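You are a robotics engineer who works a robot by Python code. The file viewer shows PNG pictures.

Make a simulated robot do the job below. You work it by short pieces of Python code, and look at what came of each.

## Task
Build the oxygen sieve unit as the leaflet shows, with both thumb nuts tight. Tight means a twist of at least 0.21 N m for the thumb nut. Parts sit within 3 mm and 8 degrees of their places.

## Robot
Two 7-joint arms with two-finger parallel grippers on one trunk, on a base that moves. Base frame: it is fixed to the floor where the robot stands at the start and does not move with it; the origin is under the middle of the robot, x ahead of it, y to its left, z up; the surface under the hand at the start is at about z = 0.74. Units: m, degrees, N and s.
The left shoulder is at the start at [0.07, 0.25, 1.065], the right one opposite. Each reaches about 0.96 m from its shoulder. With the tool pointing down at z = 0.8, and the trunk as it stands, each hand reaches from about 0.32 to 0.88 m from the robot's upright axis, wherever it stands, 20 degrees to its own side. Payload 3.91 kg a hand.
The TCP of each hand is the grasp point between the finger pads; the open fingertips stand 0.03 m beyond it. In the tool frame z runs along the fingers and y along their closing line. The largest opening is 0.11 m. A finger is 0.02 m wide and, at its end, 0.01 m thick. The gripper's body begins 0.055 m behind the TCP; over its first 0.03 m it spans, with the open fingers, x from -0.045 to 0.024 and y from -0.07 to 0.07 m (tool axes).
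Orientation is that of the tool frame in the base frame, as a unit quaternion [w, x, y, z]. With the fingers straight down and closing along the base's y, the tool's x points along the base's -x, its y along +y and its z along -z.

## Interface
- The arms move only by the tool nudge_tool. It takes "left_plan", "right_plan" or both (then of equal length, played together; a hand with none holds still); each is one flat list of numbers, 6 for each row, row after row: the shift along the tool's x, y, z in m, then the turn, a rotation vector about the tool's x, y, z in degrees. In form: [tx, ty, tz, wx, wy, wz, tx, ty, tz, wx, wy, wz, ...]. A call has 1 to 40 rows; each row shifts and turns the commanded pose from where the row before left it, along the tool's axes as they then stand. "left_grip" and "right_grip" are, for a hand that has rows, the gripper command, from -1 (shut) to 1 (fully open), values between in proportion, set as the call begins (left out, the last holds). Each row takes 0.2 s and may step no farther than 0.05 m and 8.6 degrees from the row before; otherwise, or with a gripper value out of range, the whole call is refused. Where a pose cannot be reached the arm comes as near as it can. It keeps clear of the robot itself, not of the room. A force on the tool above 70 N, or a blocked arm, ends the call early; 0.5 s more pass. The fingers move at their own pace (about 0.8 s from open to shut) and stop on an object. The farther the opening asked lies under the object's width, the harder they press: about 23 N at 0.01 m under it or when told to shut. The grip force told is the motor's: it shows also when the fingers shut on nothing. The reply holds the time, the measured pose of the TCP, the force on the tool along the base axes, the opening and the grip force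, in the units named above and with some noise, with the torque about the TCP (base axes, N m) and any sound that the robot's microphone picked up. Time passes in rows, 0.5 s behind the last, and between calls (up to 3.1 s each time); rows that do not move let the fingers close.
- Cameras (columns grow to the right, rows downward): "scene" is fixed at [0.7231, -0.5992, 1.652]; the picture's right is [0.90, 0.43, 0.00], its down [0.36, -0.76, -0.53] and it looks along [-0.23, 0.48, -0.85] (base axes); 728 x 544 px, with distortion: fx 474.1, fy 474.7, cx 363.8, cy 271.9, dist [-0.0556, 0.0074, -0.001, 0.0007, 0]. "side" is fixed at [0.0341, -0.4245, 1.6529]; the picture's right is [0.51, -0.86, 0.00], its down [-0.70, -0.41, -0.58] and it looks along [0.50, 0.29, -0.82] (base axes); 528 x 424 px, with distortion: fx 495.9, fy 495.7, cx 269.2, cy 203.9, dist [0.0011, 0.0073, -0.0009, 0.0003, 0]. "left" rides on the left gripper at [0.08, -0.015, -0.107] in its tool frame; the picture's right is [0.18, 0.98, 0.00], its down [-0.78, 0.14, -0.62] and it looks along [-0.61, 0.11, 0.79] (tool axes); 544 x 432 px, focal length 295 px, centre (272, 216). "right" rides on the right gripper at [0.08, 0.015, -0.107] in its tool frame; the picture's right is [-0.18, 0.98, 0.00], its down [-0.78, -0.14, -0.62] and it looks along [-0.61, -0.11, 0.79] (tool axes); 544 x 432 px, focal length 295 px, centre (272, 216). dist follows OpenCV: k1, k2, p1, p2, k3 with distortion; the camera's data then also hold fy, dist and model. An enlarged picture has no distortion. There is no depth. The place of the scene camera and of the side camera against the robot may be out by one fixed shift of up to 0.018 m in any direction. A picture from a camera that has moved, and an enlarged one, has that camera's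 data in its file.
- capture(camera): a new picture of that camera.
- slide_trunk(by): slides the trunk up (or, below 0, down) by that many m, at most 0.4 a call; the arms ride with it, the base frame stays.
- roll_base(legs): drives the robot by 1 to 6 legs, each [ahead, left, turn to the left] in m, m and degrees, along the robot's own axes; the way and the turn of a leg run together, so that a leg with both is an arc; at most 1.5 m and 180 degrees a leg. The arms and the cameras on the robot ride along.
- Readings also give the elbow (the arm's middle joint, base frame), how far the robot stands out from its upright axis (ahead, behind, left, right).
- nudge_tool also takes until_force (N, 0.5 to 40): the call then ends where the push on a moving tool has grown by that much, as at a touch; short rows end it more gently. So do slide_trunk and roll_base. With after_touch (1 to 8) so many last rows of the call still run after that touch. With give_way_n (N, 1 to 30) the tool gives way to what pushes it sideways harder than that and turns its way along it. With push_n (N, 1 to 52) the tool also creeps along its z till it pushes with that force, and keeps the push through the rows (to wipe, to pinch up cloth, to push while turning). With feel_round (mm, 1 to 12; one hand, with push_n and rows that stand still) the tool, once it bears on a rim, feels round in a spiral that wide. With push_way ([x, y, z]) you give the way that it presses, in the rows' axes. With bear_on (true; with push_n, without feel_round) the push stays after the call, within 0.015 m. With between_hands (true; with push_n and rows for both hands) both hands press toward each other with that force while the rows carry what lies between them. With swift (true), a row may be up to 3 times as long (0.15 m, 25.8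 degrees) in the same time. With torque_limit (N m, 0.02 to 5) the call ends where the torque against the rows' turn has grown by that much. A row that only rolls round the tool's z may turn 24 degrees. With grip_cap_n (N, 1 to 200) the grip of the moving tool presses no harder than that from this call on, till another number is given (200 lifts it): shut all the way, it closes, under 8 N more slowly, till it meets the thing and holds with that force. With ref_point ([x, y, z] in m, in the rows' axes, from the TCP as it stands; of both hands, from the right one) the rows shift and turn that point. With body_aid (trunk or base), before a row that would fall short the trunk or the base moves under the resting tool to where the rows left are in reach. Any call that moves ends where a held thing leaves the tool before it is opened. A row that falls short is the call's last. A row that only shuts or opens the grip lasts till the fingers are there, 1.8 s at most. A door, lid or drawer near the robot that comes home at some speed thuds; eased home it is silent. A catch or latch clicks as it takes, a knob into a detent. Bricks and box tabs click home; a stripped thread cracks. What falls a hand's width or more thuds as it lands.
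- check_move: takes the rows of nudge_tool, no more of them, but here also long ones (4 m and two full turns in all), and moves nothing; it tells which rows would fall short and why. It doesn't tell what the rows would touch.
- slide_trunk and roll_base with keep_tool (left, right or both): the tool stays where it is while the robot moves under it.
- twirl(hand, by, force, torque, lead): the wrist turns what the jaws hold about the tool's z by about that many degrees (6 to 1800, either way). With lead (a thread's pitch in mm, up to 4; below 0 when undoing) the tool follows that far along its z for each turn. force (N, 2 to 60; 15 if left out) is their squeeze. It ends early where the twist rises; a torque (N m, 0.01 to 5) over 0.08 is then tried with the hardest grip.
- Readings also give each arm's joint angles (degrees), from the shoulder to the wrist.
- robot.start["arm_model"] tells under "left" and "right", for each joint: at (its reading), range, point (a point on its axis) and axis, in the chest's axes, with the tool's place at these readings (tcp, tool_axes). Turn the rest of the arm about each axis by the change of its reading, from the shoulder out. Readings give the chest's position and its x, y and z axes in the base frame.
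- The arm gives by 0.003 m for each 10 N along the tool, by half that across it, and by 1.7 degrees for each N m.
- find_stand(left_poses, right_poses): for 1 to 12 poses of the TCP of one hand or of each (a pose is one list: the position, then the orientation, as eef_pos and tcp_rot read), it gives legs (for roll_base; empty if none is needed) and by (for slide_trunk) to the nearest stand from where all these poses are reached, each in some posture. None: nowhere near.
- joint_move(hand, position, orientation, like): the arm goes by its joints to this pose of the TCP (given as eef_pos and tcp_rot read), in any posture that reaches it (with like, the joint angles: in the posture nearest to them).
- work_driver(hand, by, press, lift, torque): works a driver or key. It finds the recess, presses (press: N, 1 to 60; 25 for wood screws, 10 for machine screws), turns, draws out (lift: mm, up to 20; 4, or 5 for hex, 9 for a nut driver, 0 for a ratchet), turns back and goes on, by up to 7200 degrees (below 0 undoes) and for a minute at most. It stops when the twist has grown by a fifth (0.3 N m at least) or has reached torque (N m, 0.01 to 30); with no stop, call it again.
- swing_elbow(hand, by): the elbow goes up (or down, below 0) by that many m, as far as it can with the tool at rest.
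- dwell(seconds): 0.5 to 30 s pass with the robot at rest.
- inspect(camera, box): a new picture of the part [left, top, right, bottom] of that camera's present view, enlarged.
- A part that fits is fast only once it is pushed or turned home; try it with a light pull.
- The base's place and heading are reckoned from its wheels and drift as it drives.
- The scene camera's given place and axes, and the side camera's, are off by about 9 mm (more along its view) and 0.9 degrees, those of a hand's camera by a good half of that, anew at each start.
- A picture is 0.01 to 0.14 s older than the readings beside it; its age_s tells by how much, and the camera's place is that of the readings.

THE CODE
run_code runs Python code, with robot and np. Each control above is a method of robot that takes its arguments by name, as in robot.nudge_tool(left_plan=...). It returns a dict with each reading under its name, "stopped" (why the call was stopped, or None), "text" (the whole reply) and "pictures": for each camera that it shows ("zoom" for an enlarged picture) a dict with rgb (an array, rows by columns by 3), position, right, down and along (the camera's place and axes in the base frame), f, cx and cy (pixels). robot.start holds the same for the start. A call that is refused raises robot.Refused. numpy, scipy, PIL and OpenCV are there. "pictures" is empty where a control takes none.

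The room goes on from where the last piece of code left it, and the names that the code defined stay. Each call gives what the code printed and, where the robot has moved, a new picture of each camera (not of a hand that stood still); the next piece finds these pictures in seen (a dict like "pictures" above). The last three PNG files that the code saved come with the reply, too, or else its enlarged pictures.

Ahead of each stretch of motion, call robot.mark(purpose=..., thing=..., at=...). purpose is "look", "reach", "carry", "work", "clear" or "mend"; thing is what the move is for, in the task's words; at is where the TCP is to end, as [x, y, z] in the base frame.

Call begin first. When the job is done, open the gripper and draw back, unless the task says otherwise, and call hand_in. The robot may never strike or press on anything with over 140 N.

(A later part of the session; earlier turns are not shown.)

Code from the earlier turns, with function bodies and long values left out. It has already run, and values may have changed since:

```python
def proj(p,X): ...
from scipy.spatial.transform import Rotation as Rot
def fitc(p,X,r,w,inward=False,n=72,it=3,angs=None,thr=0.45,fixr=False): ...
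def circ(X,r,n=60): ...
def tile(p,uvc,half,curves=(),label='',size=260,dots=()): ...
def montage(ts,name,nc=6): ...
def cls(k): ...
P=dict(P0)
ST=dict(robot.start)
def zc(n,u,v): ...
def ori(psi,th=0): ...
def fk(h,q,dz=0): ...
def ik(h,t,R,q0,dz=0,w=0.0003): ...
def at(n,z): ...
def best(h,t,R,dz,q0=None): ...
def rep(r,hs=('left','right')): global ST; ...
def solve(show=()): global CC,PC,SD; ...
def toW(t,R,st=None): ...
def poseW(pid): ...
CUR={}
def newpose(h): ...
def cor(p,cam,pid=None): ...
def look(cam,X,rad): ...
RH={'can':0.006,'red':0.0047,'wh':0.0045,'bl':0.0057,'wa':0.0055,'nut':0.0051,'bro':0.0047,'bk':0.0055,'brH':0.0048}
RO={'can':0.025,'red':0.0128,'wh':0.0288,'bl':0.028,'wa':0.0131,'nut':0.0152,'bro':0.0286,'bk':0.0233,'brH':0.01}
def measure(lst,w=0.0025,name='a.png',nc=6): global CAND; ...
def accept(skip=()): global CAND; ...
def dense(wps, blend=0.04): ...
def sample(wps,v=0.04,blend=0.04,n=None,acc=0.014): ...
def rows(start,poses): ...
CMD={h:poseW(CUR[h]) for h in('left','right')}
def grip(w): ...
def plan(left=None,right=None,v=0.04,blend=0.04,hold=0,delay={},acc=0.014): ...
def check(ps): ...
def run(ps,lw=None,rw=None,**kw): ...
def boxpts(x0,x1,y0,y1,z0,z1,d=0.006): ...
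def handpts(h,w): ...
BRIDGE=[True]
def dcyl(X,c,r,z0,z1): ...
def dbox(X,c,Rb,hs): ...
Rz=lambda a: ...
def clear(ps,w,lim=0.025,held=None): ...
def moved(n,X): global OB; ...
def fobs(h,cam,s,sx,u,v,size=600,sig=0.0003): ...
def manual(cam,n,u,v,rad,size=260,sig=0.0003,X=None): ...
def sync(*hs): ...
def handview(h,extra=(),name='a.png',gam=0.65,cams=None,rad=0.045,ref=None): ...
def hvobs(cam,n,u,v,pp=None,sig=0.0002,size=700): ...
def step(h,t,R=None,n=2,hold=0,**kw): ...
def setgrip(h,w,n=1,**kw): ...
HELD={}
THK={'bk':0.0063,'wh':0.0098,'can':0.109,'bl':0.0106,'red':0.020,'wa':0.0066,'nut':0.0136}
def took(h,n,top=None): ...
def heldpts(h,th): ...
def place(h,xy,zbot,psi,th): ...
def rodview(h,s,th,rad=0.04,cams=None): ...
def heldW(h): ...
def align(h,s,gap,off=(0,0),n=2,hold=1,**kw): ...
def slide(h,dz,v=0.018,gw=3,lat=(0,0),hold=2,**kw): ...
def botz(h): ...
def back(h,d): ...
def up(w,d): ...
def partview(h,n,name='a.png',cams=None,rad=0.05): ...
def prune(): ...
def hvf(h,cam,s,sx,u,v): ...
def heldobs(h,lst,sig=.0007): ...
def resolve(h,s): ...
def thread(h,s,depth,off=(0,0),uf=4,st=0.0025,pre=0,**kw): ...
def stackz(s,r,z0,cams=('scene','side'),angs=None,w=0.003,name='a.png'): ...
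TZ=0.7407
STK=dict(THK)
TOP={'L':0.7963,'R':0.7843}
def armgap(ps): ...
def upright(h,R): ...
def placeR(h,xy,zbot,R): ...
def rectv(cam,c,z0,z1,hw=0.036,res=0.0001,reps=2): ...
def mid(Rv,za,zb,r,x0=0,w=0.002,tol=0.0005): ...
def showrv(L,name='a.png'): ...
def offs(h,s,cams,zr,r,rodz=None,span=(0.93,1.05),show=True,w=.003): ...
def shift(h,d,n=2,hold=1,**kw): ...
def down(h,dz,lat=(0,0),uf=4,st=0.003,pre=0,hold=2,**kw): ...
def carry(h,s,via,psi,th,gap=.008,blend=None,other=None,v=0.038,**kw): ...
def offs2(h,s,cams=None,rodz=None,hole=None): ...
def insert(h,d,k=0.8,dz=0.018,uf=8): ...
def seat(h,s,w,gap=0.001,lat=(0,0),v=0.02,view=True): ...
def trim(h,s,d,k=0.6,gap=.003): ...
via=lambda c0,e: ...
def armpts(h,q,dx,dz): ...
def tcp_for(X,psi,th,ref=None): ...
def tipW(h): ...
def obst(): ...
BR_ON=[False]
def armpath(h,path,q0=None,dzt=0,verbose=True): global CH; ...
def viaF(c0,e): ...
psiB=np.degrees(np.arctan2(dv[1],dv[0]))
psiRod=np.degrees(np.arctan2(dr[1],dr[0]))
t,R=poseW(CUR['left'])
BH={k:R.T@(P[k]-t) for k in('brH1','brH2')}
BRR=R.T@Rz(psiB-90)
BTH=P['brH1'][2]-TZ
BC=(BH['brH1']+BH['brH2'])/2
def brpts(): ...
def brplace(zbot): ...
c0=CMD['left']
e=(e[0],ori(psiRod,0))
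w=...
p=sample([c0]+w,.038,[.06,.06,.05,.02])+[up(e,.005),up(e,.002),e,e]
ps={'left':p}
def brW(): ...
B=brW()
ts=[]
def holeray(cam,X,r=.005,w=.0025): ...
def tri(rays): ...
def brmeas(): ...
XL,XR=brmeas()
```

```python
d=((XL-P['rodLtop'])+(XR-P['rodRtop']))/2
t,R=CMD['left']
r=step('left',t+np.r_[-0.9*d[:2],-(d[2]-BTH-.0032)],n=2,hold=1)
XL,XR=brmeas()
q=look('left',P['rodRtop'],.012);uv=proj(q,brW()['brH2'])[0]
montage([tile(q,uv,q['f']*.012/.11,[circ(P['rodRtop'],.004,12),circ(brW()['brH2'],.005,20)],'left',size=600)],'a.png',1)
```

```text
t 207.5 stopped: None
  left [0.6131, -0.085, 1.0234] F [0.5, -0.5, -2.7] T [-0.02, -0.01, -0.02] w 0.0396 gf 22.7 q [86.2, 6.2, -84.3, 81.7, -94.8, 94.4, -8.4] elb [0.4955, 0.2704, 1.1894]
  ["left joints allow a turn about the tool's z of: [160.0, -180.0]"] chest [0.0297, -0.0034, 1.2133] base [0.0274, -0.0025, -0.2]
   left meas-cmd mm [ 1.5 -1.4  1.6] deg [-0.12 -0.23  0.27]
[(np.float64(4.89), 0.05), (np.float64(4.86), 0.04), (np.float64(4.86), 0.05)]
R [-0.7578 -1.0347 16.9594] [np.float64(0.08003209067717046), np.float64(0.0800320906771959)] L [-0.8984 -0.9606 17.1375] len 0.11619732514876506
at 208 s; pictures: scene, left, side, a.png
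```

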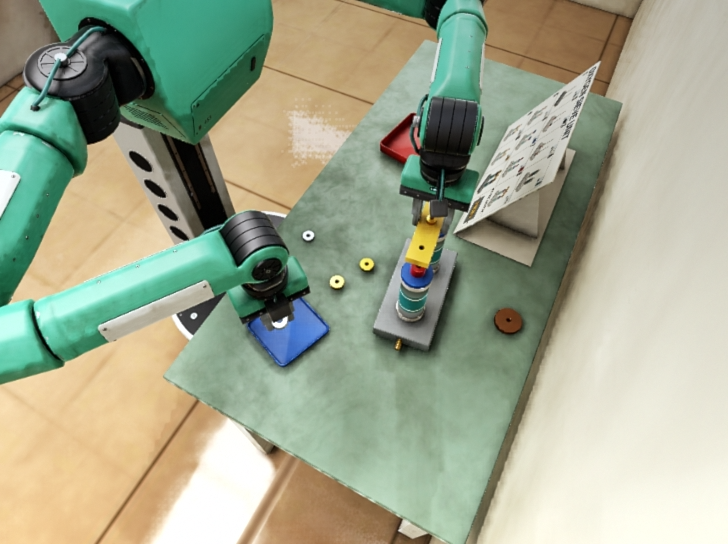

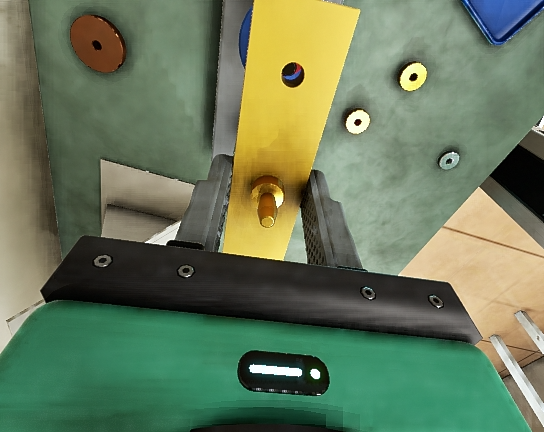

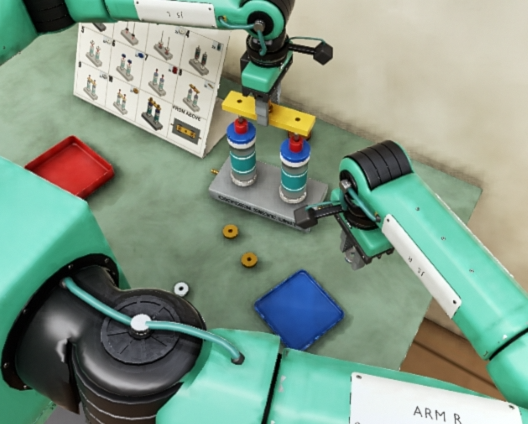

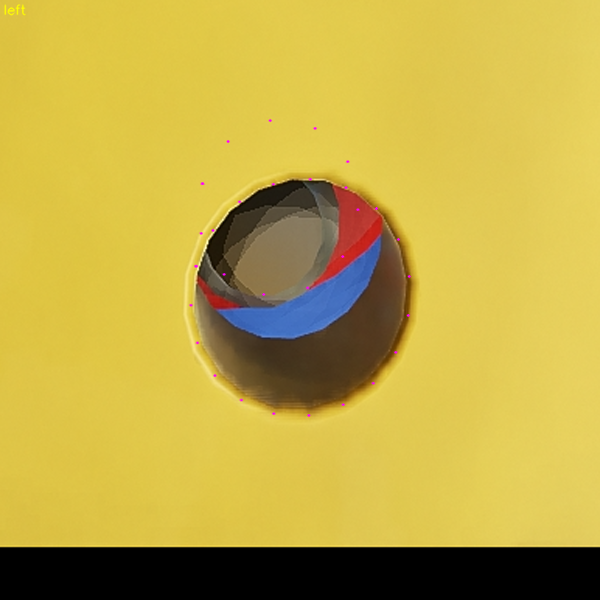

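```python
r=down('left',0.016,lat=(.0006,.0009),pre=1,uf=8,give_way_n=2,hold=1)
XL,XR=brmeas()
B=brW();print(B['brH1']-P['rodLtop'],B['brH2']-P['rodRtop'])
ts=[]
for cam,k,s in(('left','brH2','R'),('scene','brH2','R'),('side','brH2','R'),('side','brH1','L')):
    X=B[k];q=look(cam,X,.035);uv=proj(q,X)[0];half=q['f']*.035/np.dot(X-q['position'],q['along'])
    ts.append(tile(q,uv,half,[circ(P['rod%stop'%s],.004,12)],cam+' '+s,size=390))
montage(ts,'a.png',4)
```

```text
t 209.3 stopped: None
  left [0.6134, -0.0835, 1.0095] F [-0.7, 0.4, -2.7] T [0.0, -0.02, -0.01] w 0.0396 gf 22.6 q [85.1, 6.3, -85.2, 81.6, -95.8, 93.2, -8.7] elb [0.4923, 0.273, 1.1799]
  ["left joints allow a turn about the tool's z of: [160.0, -190.0]"] chest [0.0297, -0.0034, 1.2133] base [0.0274, -0.0025, -0.2]
   left meas-cmd mm [ 0.9 -1.3  1.4] deg [-0.14 -0.29  0.33]
[(np.float64(4.9), 0.04), (np.float64(4.88), 0.04), (np.float64(4.87), 0.04)]
R [-0.1605  0.1312  0.5651] [np.float64(0.0438851208111103), np.float64(0.0438851208110283)] L [-0.1166  0.3221  0.6904] len 0.11629473591108913
[-0.0002  0.0016  0.0005] [-0.0004  0.0015  0.0004]
at 209 s; pictures: scene, left, side, a.png
```

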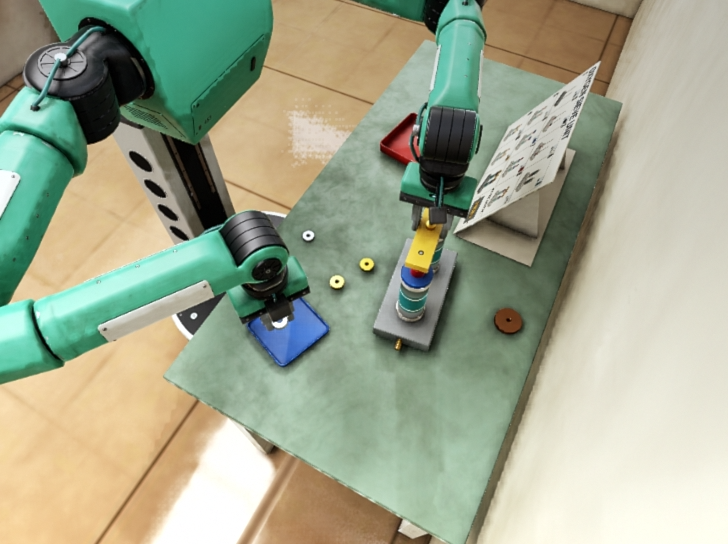

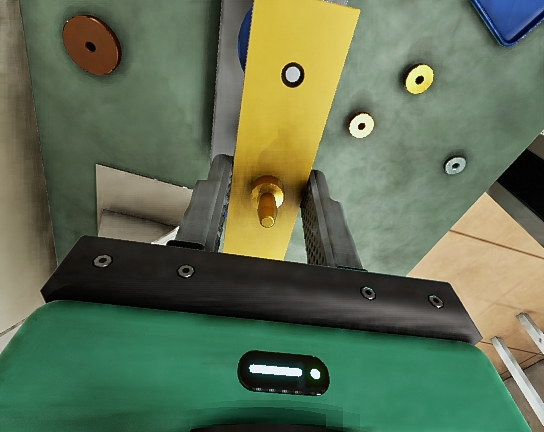

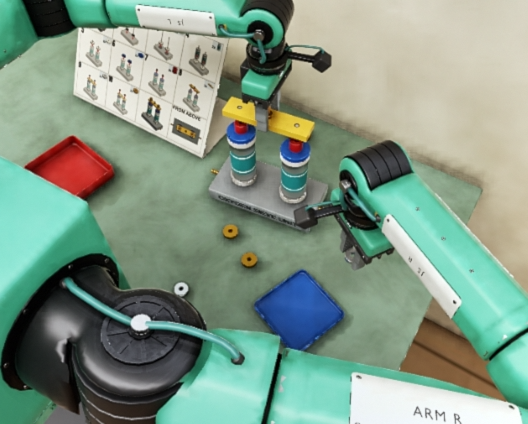

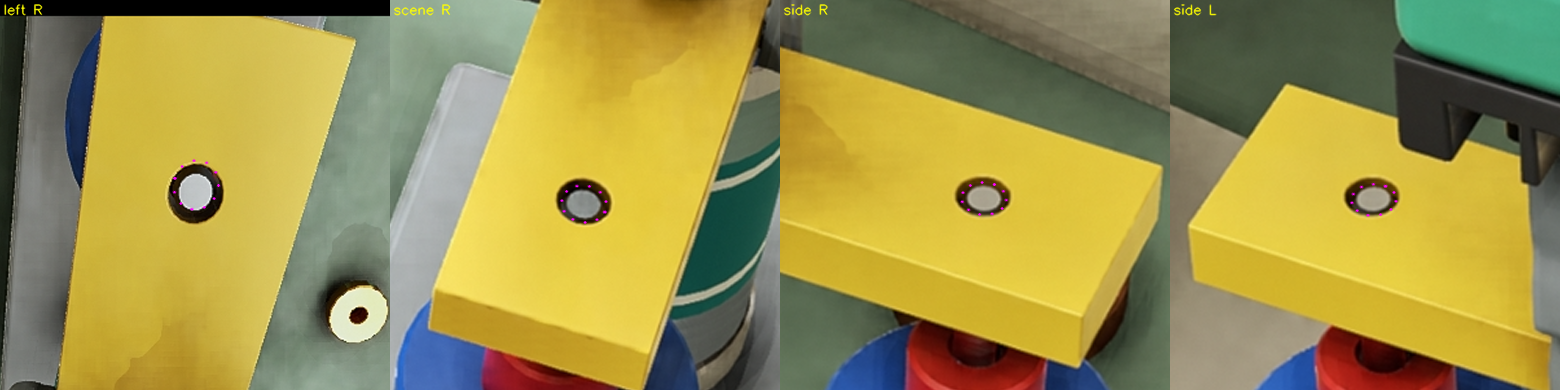

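```python
dz=(XL[2]+XR[2])/2-BTH-0.9514-0.0006
r=slide('left',dz,v=0.014,hold=1)
B=brW();g=(B['brH1'][2]+B['brH2'][2])/2-BTH-0.9514;print('gap',g)
if abs(g)<0.003 and not r['stopped']:
    robot.mark(purpose='clear',thing='yellow bridge',at=CMD['left'][0].tolist())
    setgrip('left',0.056);TOP['L']=TOP['R']=0.9514+BTH;BR_ON[0]=True
ts=[]
for cam,k,s in(('left','brH2','R'),('scene','brH2','R'),('side','brH2','R'),('side','brH1','L')):
    X=at('rod%stop'%s,TOP[s]);q=look(cam,X,.04);uv=proj(q,X)[0];half=q['f']*.04/np.dot(X-q['position'],q['along'])
    ts.append(tile(q,uv,half,[circ(P['rod%stop'%s],.004,12),circ(X,.005,16)],cam+' '+s,size=390))
montage(ts,'a.png',4)
```

```text
clear left []
t 210.8 stopped: None
  left [0.6143, -0.0846, 0.9834] F [0.0, 0.1, -1.1] T [-0.02, 0.03, -0.02] w 0.0396 gf 22.8 q [83.3, 6.3, -86.5, 81.3, -97.3, 91.3, -8.9] elb [0.4916, 0.2707, 1.1697]
  ["left joints allow a turn about the tool's z of: [160.0, -180.0]"] chest [0.0296, -0.0033, 1.2134] base [0.0274, -0.0025, -0.2]
   left meas-cmd mm [ 0.3 -2.5  1.2] deg [-0.18 -0.15  0.25]
gap 0.00017520886616806397
t 211.5 stopped: None
  left [0.6137, -0.0844, 0.9823] F [0.6, 0.5, -0.9] T [-0.02, 0.01, 0.02] w 0.0556 gf 0.1 q [83.2, 6.2, -86.6, 81.3, -97.3, 91.3, -8.9] elb [0.4912, 0.2675, 1.1639]
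  ["left joints allow a turn about the tool's z of: [160.0, -180.0]"] chest [0.0295, -0.0034, 1.2133] base [0.0274, -0.0025, -0.2]
   left meas-cmd mm [ 0.6 -2.7  1. ] deg [-0.13 -0.05  0.15]
at 212 s; pictures: scene, left, side, a.png
```

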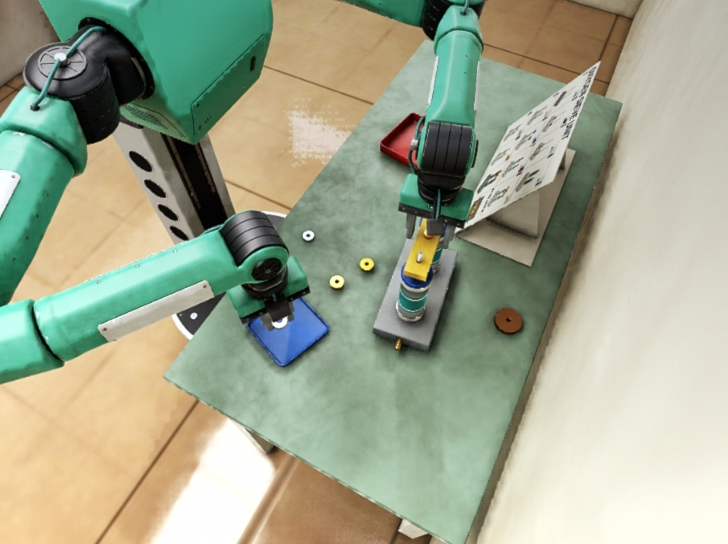

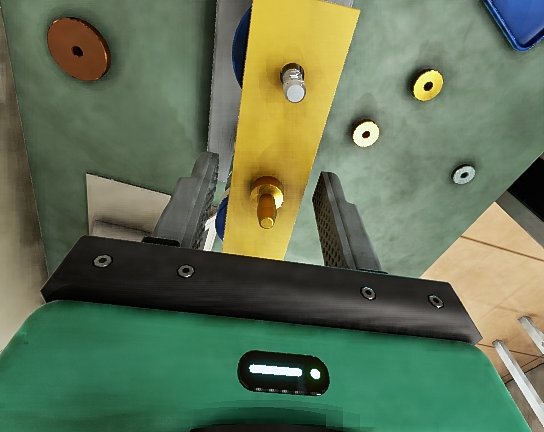

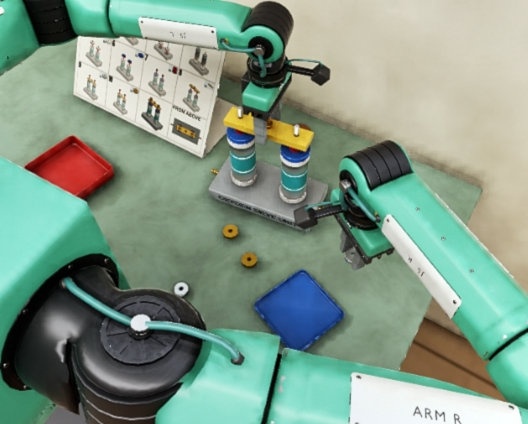

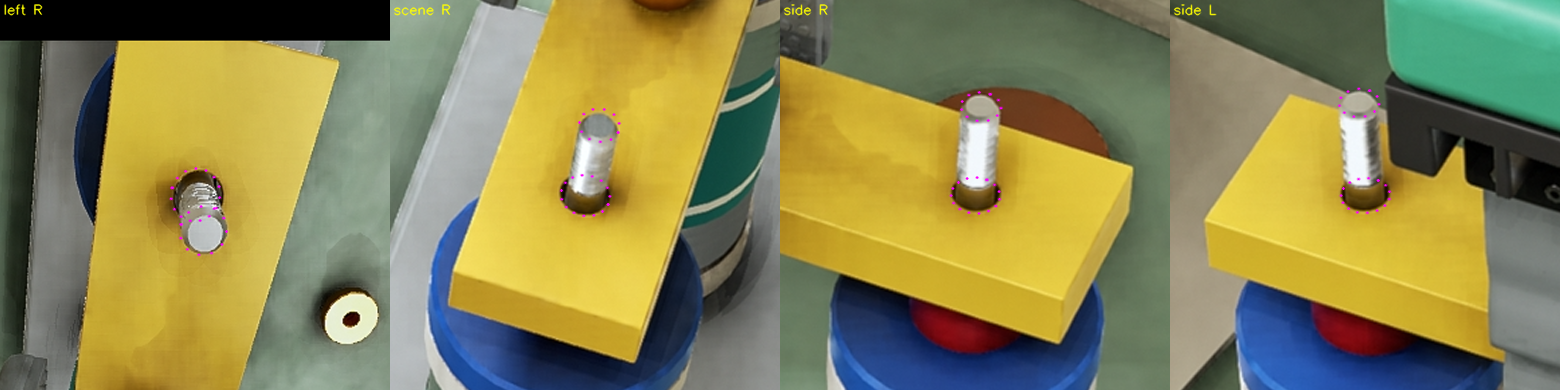

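```python
measure([('side','wa1'),('scene','wa1'),('left','nut1'),('left','nut2'),('left','wa1')])
print(ST['right_joint angles'],[l for l in ST['text'].split('\n') if 'allow' in l])
newpose('right');print(poseW(CUR['right'])[0]-CMD['right'][0]);sync('left')
CMD['left']=(CMD['left'][0],ori(psiRod,0))
gW=tcp_for(at('wa1',TZ+.0022),68,0)
c0=CMD['left']
wl=[(c0[0]+[0,0,.075],c0[1]),(np.array([.47,-.04,1.04]),ori(84,0)),(np.array([.335,-.045,.92]),ori(70,0)),up(gW,.07),up(gW,.035)]
pl=sample([c0]+wl,.04,[.03,.07,.06,.02])
c1=CMD['right'];e=place('right',P['rodRtop'],P['rodRtop'][2]+.0065,-115,0)
wr=[(np.array([.52,-.29,1.04]),ori(-70,0)),(np.array([.60,-.17,e[0][2]+.04]),ori(-108,0)),up(e,.024),up(e,.009)]
pr=sample([c1]+wr,.038,[.06,.05,.02])+[up(e,.005),up(e,.002),e,e]
print(len(pl),len(pr))
n=max(len(pl),len(pr)+3)
ps={'left':pl+[pl[-1]]*(n-len(pl)),'right':[c1]*(n-len(pr))+pr}
clear({'left':ps['left']},.056,lim=.03);clear({'right':ps['right']},.026,lim=.03,held=heldpts('right',0));armgap(ps);check(ps)
armpath('left',pl[::4]+[gW]);print();armpath('right',pr[::4]);
```

```text
0 side wa1 d [0.03 0.01] rh 5.51 0.03 ro 13.02 0.05 o-h [-0.   -0.09]
1 scene wa1 d [-0.   -0.01] rh 5.49 0.05 ro 13.04 0.06 o-h [ 0.01 -0.01]
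2 left nut1 d [-0.95  1.17] rh 5.16 0.04 ro 15.32 0.09 o-h [ 0.01 -0.03]
3 left nut2 d [-1.32  0.99] rh 5.19 0.04 ro 15.30 0.09 o-h [ 0.03 -0.01]
4 left wa1 d [-0.47  1.26] rh 4.66 0.12 ro 13.96 0.07 o-h [ 0.04 -0.02]
[74.8, 73.2, -83.1, 129.6, -98.4, 86.6, -88.7] ["left joints allow a turn about the tool's z of: [160.0, -180.0]"]
[-0.0017  0.0005  0.0015]
17 20
clear left ['fing-bridge 7.1']
clear right ['fing-rodR 11.1', 'held-rodR 12.1']
hands apart 0.054
rows [23, 23] every row is in reach
(array([ 0.612, -0.083,  0.993]), array([ 84.,   6., -86.,  80., -97.,  92., -10.]), np.float64(0.0), array([0.493, 0.268, 1.172]), array([ 0.612, -0.083,  1.183]), {'leaflet': 0.278, 'rodL': 0.19, 'rodR': 0.199, 'stackL': 0.216, 'wall': 0.288})
(array([ 0.548, -0.064,  1.05 ]), array([ 87.,  10., -83.,  95., -92.,  97.,  -5.]), np.float64(0.0), array([0.492, 0.3  , 1.198]), array([ 0.548, -0.064,  1.24 ]), {'leaflet': 0.334, 'rodL': 0.251, 'rodR': 0.269, 'stackL': 0.274, 'wall': 0.352})
(array([ 0.42 , -0.042,  0.995]), array([ 82.,  14., -88., 117., -96.,  94.,   2.]), np.float64(0.0), array([0.486, 0.322, 1.161]), array([ 0.42 , -0.042,  1.185]), {'leaflet': 0.337, 'rodL': 0.26, 'rodR': 0.292, 'stackL': 0.273, 'wall': 0.414})
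(array([ 0.33 , -0.046,  0.883]), array([  72.,   10., -101.,  123., -112.,   89.,    5.]), np.float64(0.0), array([0.473, 0.295, 1.089]), array([ 0.33 , -0.046,  1.073]), {'leaflet': 0.311, 'rodL': 0.259, 'rodR': 0.31, 'stackL': 0.259, 'wall': 0.427})
(array([ 0.324, -0.047,  0.807]), array([  67.,    9., -108.,  118., -121.,   83.,    2.]), np.float64(0.0), array([0.458, 0.294, 1.05 ]), array([ 0.324, -0.047,  0.997]), {'leaflet': 0.305, 'rodL': 0.252, 'rodR': 0.304, 'stackL': 0.24, 'wall': 0.442})
(array([ 0.324, -0.047,  0.772]), array([  64.,    9., -110.,  115., -124.,   81.,    1.]), np.float64(0.0), array([0.45 , 0.294, 1.034]), array([ 0.324, -0.047,  0.962]), {'leaflet': 0.303, 'rodL': 0.254, 'rodR': 0.305, 'stackL': 0.234, 'wall': 0.45})

(array([ 0.452, -0.331,  0.967]), array([ 75.,  73., -83., 129., -98.,  87., -87.]), np.float64(0.0), array([ 0.23 , -0.628,  1.18 ]), array([ 0.452, -0.332,  1.157]), {'leaflet': 0.563, 'rodL': 0.378, 'rodR': 0.3, 'stackL': 0.381, 'wall': 0.448})
(array([ 0.499, -0.303,  1.018]), array([ 81.,  64., -80., 122., -93.,  93., -63.]), np.float64(0.0), array([ 0.285, -0.604,  1.186]), array([ 0.499, -0.303,  1.208]), {'leaflet': 0.533, 'rodL': 0.365, 'rodR': 0.293, 'stackL': 0.373, 'wall': 0.401})
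(array([ 0.552, -0.242,  1.051]), array([ 85.,  52., -79., 113., -90.,  97., -34.]), np.float64(0.0), array([ 0.358, -0.554,  1.193]), array([ 0.552, -0.242,  1.241]), {'leaflet': 0.476, 'rodL': 0.333, 'rodR': 0.276, 'stackL': 0.347, 'wall': 0.348})
(array([ 0.605, -0.161,  1.063]), array([ 87.,  37., -80., 101., -91.,  99.,  -7.]), np.float64(0.0), array([ 0.425, -0.48 ,  1.198]), array([ 0.605, -0.161,  1.253]), {'leaflet': 0.403, 'rodL': 0.293, 'rodR': 0.262, 'stackL': 0.312, 'wall': 0.295})
(array([ 0.619, -0.139,  1.033]), array([ 85.,  34., -81.,  98., -94.,  96.,  -2.]), np.float64(0.0), array([ 0.437, -0.46 ,  1.184]), array([ 0.619, -0.139,  1.223]), {'leaflet': 0.364, 'rodL': 0.257, 'rodR': 0.23, 'stackL': 0.276, 'wall': 0.281})
at 212 s; pictures: scene, side, a.png
```

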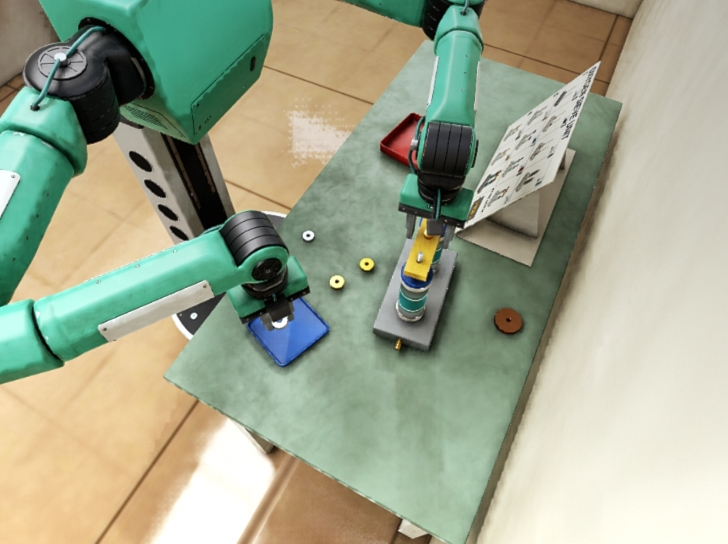

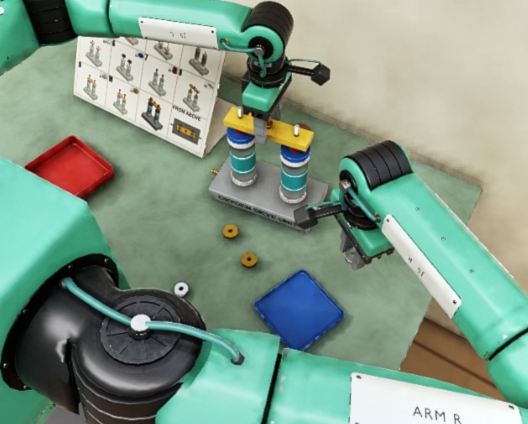

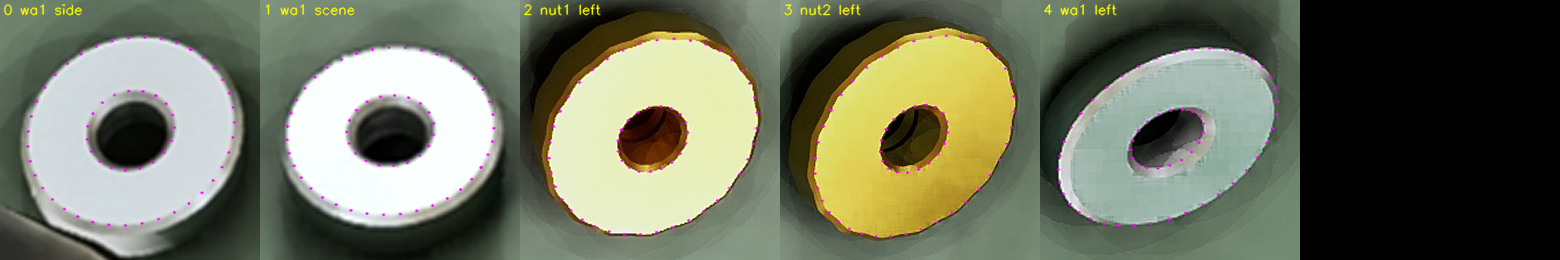

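```python
accept(skip=(4,));prune();solve(['wa1','nut1','nut2'])
sync('left');CMD['left']=(CMD['left'][0],ori(psiRod,0))
CMD['right']=(0.5*(CMD['right'][0]+poseW(CUR['right'])[0]),CMD['right'][1])
gW=tcp_for(at('wa1',TZ+.0022),68,0)
c0=CMD['left']
wl=[(c0[0]+[0,0,.075],c0[1]),(np.array([.47,-.025,1.04]),ori(84,0)),(np.array([.335,-.04,.92]),ori(70,0)),up(gW,.07),up(gW,.03)]
pl=sample([c0]+wl,.04,[.03,.07,.06,.02])
c1=CMD['right'];e=place('right',P['rodRtop'],P['rodRtop'][2]+.0065,-115,0)
wr=[(np.array([.535,-.30,1.03]),ori(-65,0)),(np.array([.61,-.18,e[0][2]+.04]),ori(-108,0)),up(e,.024),up(e,.009)]
pr=sample([c1]+wr,.038,[.06,.05,.02])+[up(e,.005),up(e,.002),e,e]
n=max(len(pl),len(pr)+5)
ps={'left':pl+[pl[-1]]*(n-len(pl)),'right':[c1]*(n-len(pr))+pr}
clear({'left':ps['left']},.056,lim=.03);clear({'right':ps['right']},.026,lim=.03,held=heldpts('right',0));armgap(ps);c=check(ps)
```

```text
cost 92.4 n 209 rms mm 0.133
wa1 [ 0.3241 -0.0474  0.7487] [0.5 0.5 0.3]
nut1 [ 0.4838 -0.0633  0.7554] [0.5 0.5 0.4]
nut2 [ 0.4446 -0.1333  0.7554] [0.5 0.5 0.4]
clear left ['fing-wa1 26.9', 'fing-bridge 7.6']
clear right ['fing-rodR 11.1', 'held-rodR 12.1']
hands apart 0.085
rows [25, 25] every row is in reach
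at 212 s; pictures: scene, side
```

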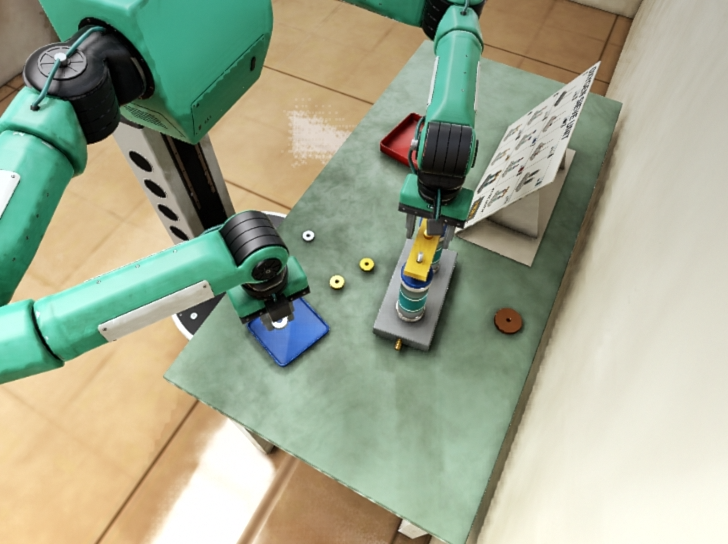

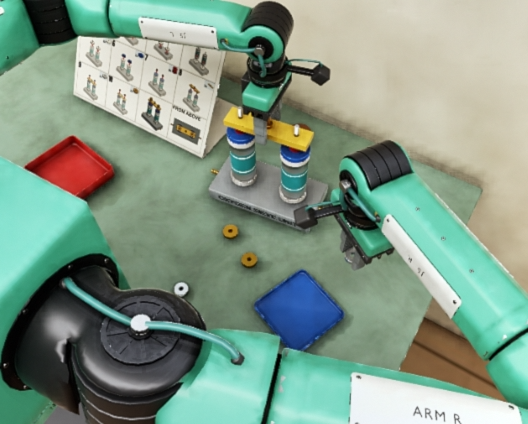

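```python
robot.mark(purpose='carry',thing='washer',at=place('right',P['rodRtop'],TOP['R'],-115,0)[0].tolist())
r=run(ps)
def heldmeas(h,s,cams=('scene','side'),name='a.png',extra=()):
    H=heldW(h);c=cls(HELD[h]);rs=[holeray(cam,H,RH[c],.003) for cam in cams]
    print([(round(r_[2]*1e3,2),round(r_[3]*1e3,2)) for r_ in rs])
    X,res=tri(rs);T=P['rod%stop'%s];print('tri-rod',(X-T)*1e3,'res',np.round(res,2),'pred-rod',(H-T)*1e3,'gap',(X[2]-THK[c]-T[2])*1e3)
    ts=[]
    for cam in (h,)+tuple(k for k in cams if k!=h):
        Y=(H+T)/2;q=look(cam,Y,.03);uv=proj(q,Y)[0];half=q['f']*.03/np.dot(Y-q['position'],q['along'])
        q=dict(q);q['rgb']=(255*(q['rgb']/255.)**.8).astype(np.uint8)
        ts.append(tile(q,uv,half,[circ(X,RH[c],16),circ(X,RO[c],30),circ(T,.004,10)],cam,size=520))
    montage(ts,name,len(ts));return X
X=heldmeas('right','R')
partview('left','wa1','b.png')
```

```text
t 216.7 stopped: None
  left [0.3256, -0.0486, 0.8021] F [0.1, -0.2, 0.0] T [0.03, 0.02, -0.03] w 0.0556 gf 0.0 q [65.9, 9.5, -107.5, 117.9, -121.1, 83.4, 2.8] elb [0.4561, 0.2943, 1.0415]
  right [0.6218, -0.1394, 1.029] F [-1.0, 0.7, -0.9] T [-0.02, 0.01, -0.04] w 0.026 gf 23.0 q [84.4, 33.9, -80.9, 98.5, -94.1, 96.3, -1.5] elb [0.4333, -0.458, 1.1822]
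  ["left joints allow a turn about the tool's z of: [200.0, -200.0]", "right joints allow a turn about the tool's z of: [170.0, -170.0]"] chest [0.031, -0.0023, 1.2122] base [0.0274, -0.0025, -0.2]
   left meas-cmd mm [ 0.  -0.4 -0.6] deg [-0.21  0.47  0.58]
   right meas-cmd mm [ 0.5 -0.   2.7] deg [ 0.1  -0.27  0.1 ]
[(np.float64(5.62), 0.07), (np.float64(5.7), 0.1)]
tri-rod [ 0.2522  0.3866 16.9311] res [0.15 0.15] pred-rod [ 0.5892  0.0257 16.9908] gap 9.131120912525104
at 217 s; pictures: scene, right, left, side, a.png, b.png
```

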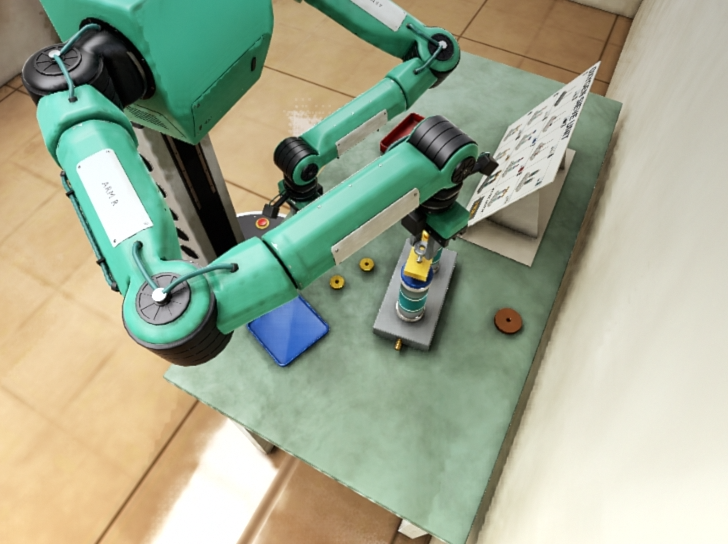

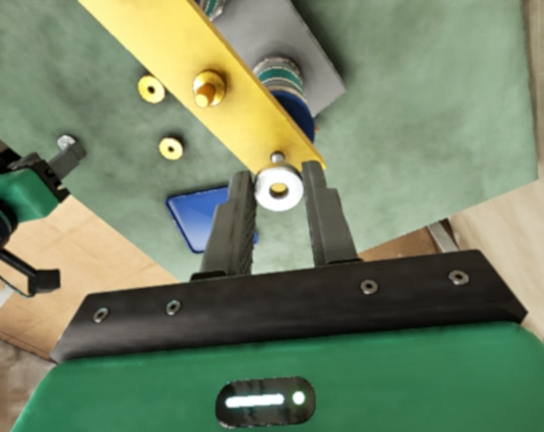

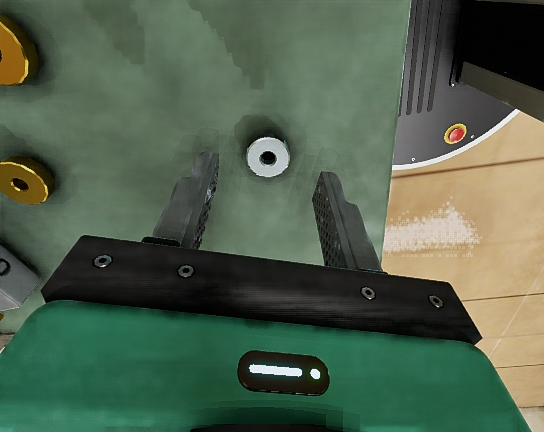

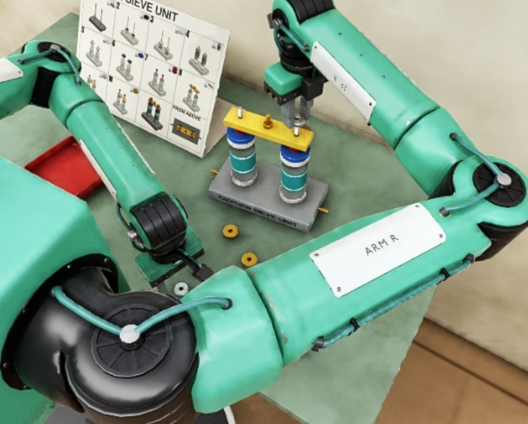

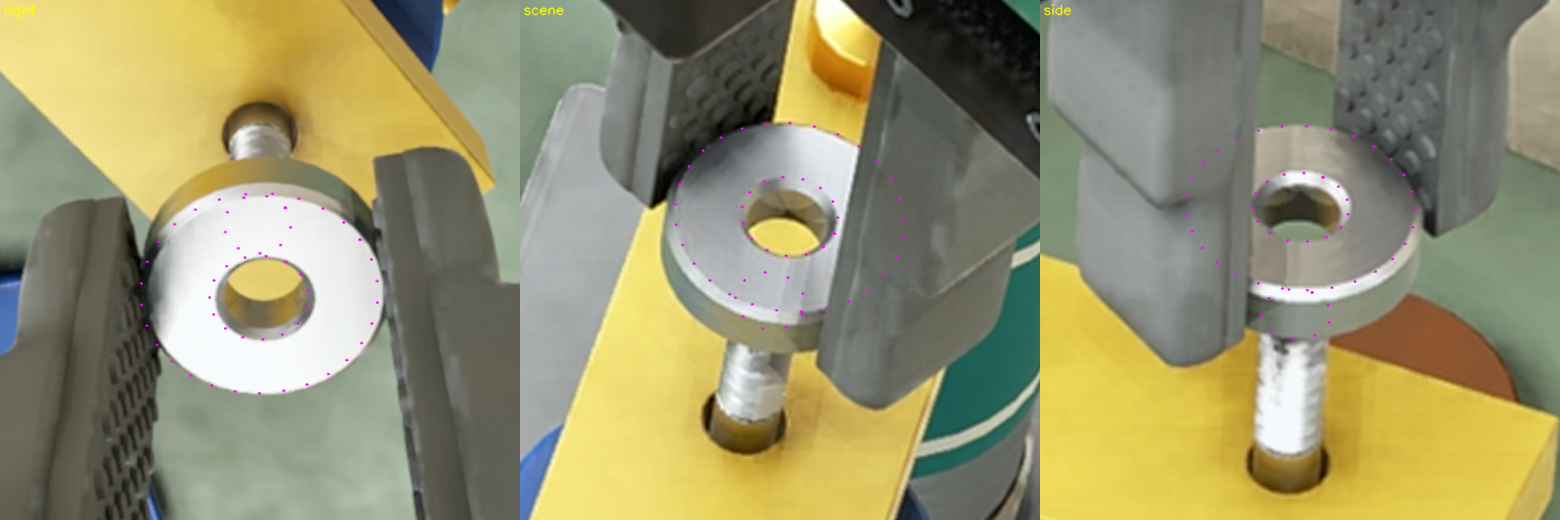

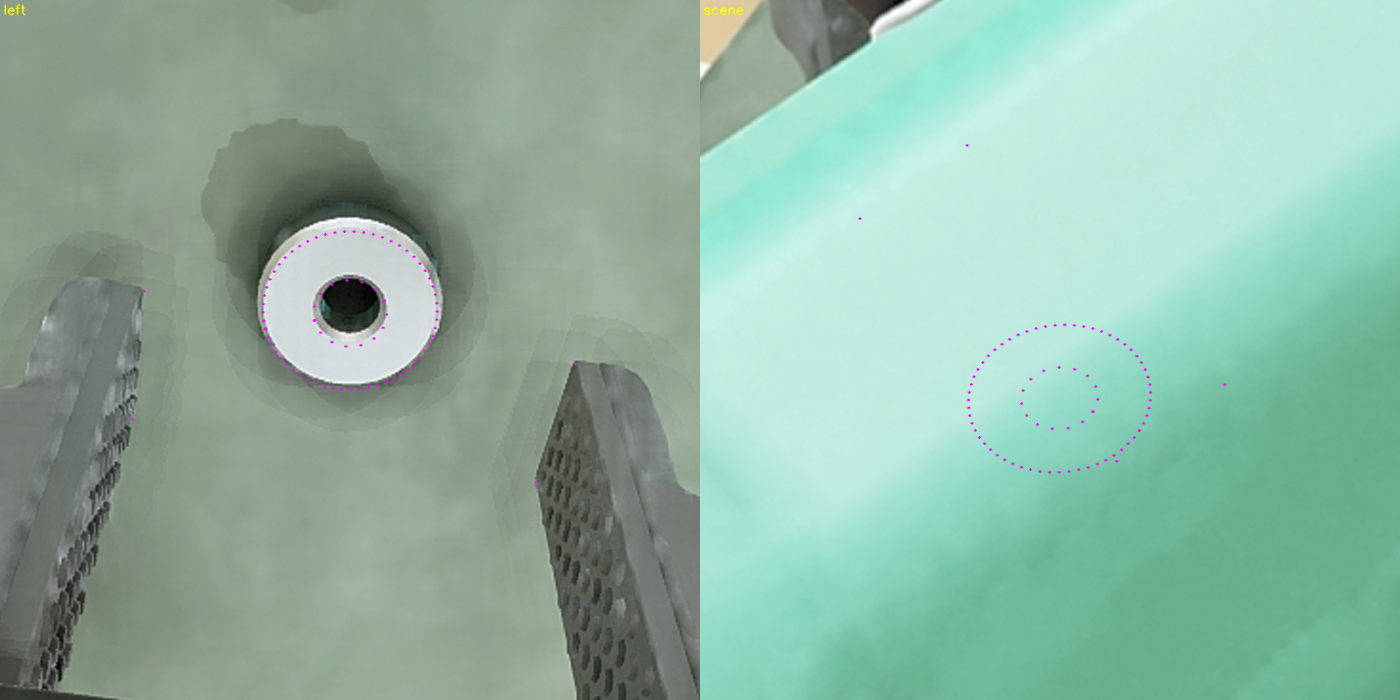

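```python
hvobs('left','wa1',350,306);prune();solve(['wa1'])
T=P['rodRtop'];dz=X[2]-THK['wa']-TOP['R']-0.0012
z0=poseW(CUR['right'])[0][2]
r=down('right',dz,lat=(-.0002,-.0003),uf=6,st=0.0045,give_way_n=2,hold=1)
print('sank',z0-poseW(CUR['right'])[0][2],'of',dz,'gap',botz('right')-TOP['R'])
X=heldmeas('right','R')
```

```text
cost 93.5 n 210 rms mm 0.132
wa1 [ 0.3241 -0.0474  0.7487] [0.5 0.5 0.3]
t 218.9 stopped: None
  right [0.6209, -0.1398, 0.996] F [1.3, 0.6, 0.3] T [0.0, -0.01, -0.01] w 0.026 gf 22.8 q [81.7, 34.1, -82.3, 98.4, -96.7, 93.7, -1.9] elb [0.4336, -0.459, 1.1653]
  ["right joints allow a turn about the tool's z of: [170.0, -170.0]"] chest [0.0308, -0.0022, 1.2121] base [0.0273, -0.0025, -0.2]
   right meas-cmd mm [ 1.2 -0.1  3.2] deg [ 0.2  -0.25  0.02]
sank 0.03320008916525563 of 0.033743938886522364 gap 0.0018025679203067524
[(np.float64(6.12), 0.25), (np.float64(5.67), 0.21)]
tri-rod [  0.8215  -0.0333 -16.9164] res [0.09 0.09] pred-rod [  1.1341  -0.3796 -16.2287] gap -24.716364340124475
at 219 s; pictures: scene, right, side, a.png
```

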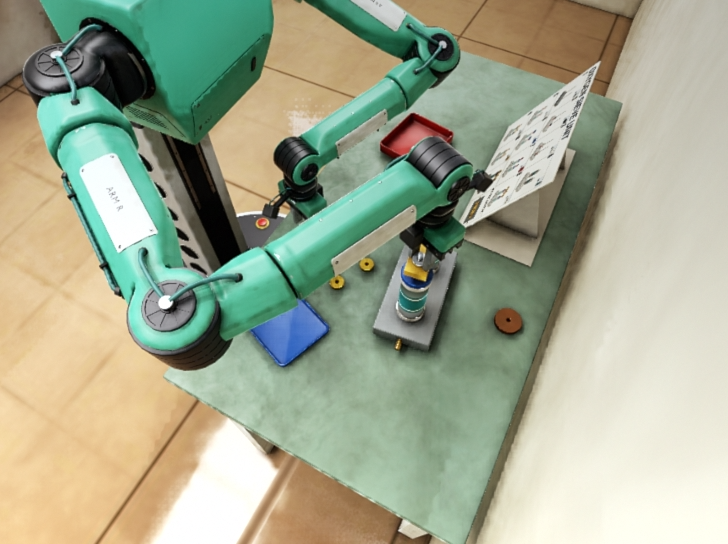

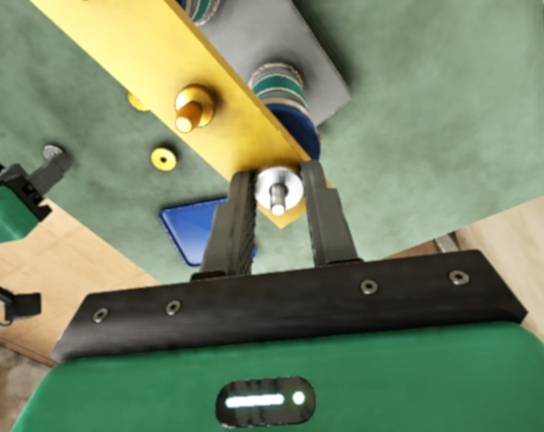

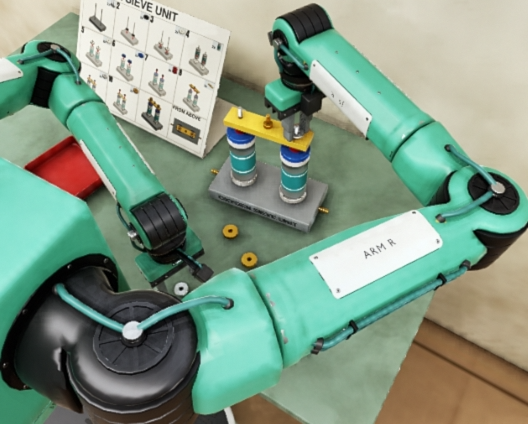

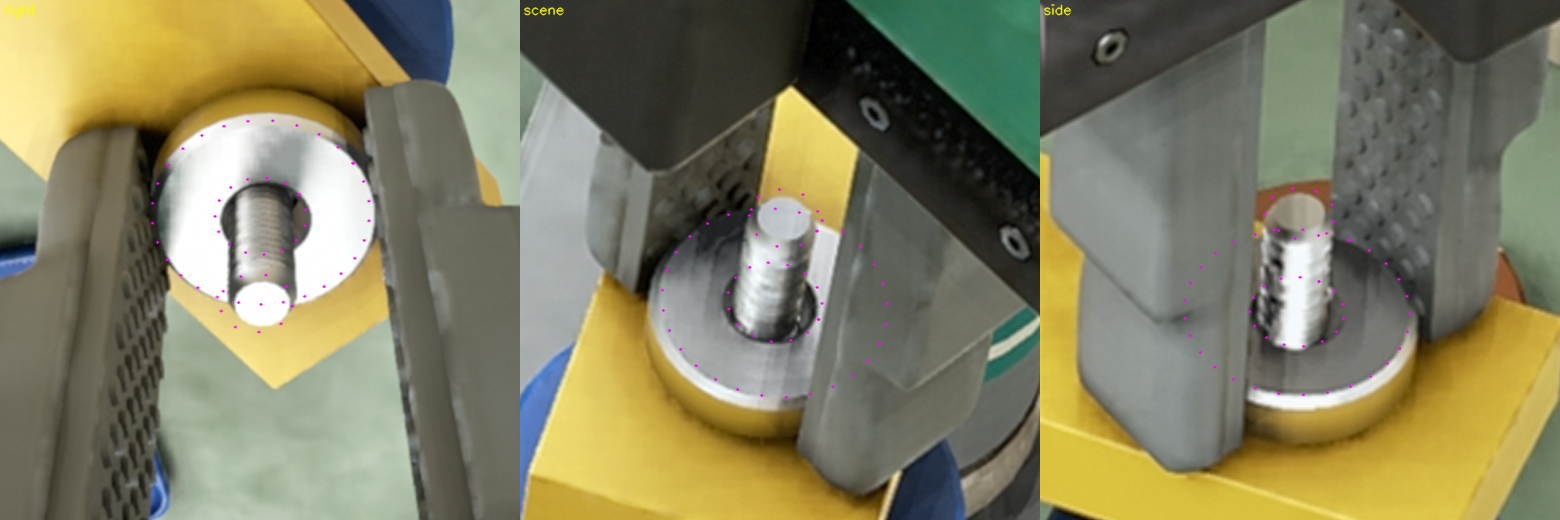

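```python
t,R=poseW(CUR['left']);print(t-CMD['left'][0]);CMD['left']=(0.5*(t+CMD['left'][0]),CMD['left'][1])
gW=tcp_for(at('wa1',TZ+.0022),68,0)
ps=plan(left=[gW],right=[],v=0.013,acc=0.007,hold=1)
clear({'left':ps['left']},.046)
robot.mark(purpose='reach',thing='washer',at=gW[0].tolist())
r=run(ps,lw=.046,rw=.05);TOP['R']+=STK['wa']
print(tipW('left')-P['wa1'],tipW('left')[2]-TZ)
partview('left','wa1','b.png',cams=('left','side'))
```

```text
[ 0.0002  0.0005 -0.0003]
clear left ['fing-table 1.0', 'fing-wa1 8.9']
t 220.2 stopped: None
  left [0.3257, -0.0506, 0.7728] F [0.3, 0.2, 0.1] T [0.01, 0.02, 0.01] w 0.0456 gf 0.0 q [63.7, 8.9, -109.8, 114.8, -124.1, 81.5, 2.0] elb [0.4509, 0.2923, 1.0297]
  right [0.6206, -0.1401, 0.9959] F [-1.5, -1.1, 0.5] T [-0.02, 0.03, 0.0] w 0.0499 gf 0.3 q [81.7, 34.2, -82.3, 98.5, -96.6, 93.7, -1.9] elb [0.4337, -0.4595, 1.1675]
  ["left joints allow a turn about the tool's z of: [200.0, -210.0]", "right joints allow a turn about the tool's z of: [170.0, -170.0]"] chest [0.0309, -0.0024, 1.2121] base [0.0274, -0.0025, -0.2]
   left meas-cmd mm [ 0.  -0.5  0.3] deg [ 0.21 -0.06  0.5 ]
   right meas-cmd mm [ 0.9 -0.6  3.1] deg [ 0.24 -0.22  0.02]
[ 0.     -0.0004 -0.0055] 0.002516772791693489
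at 220 s; pictures: scene, right, left, side, b.png
```

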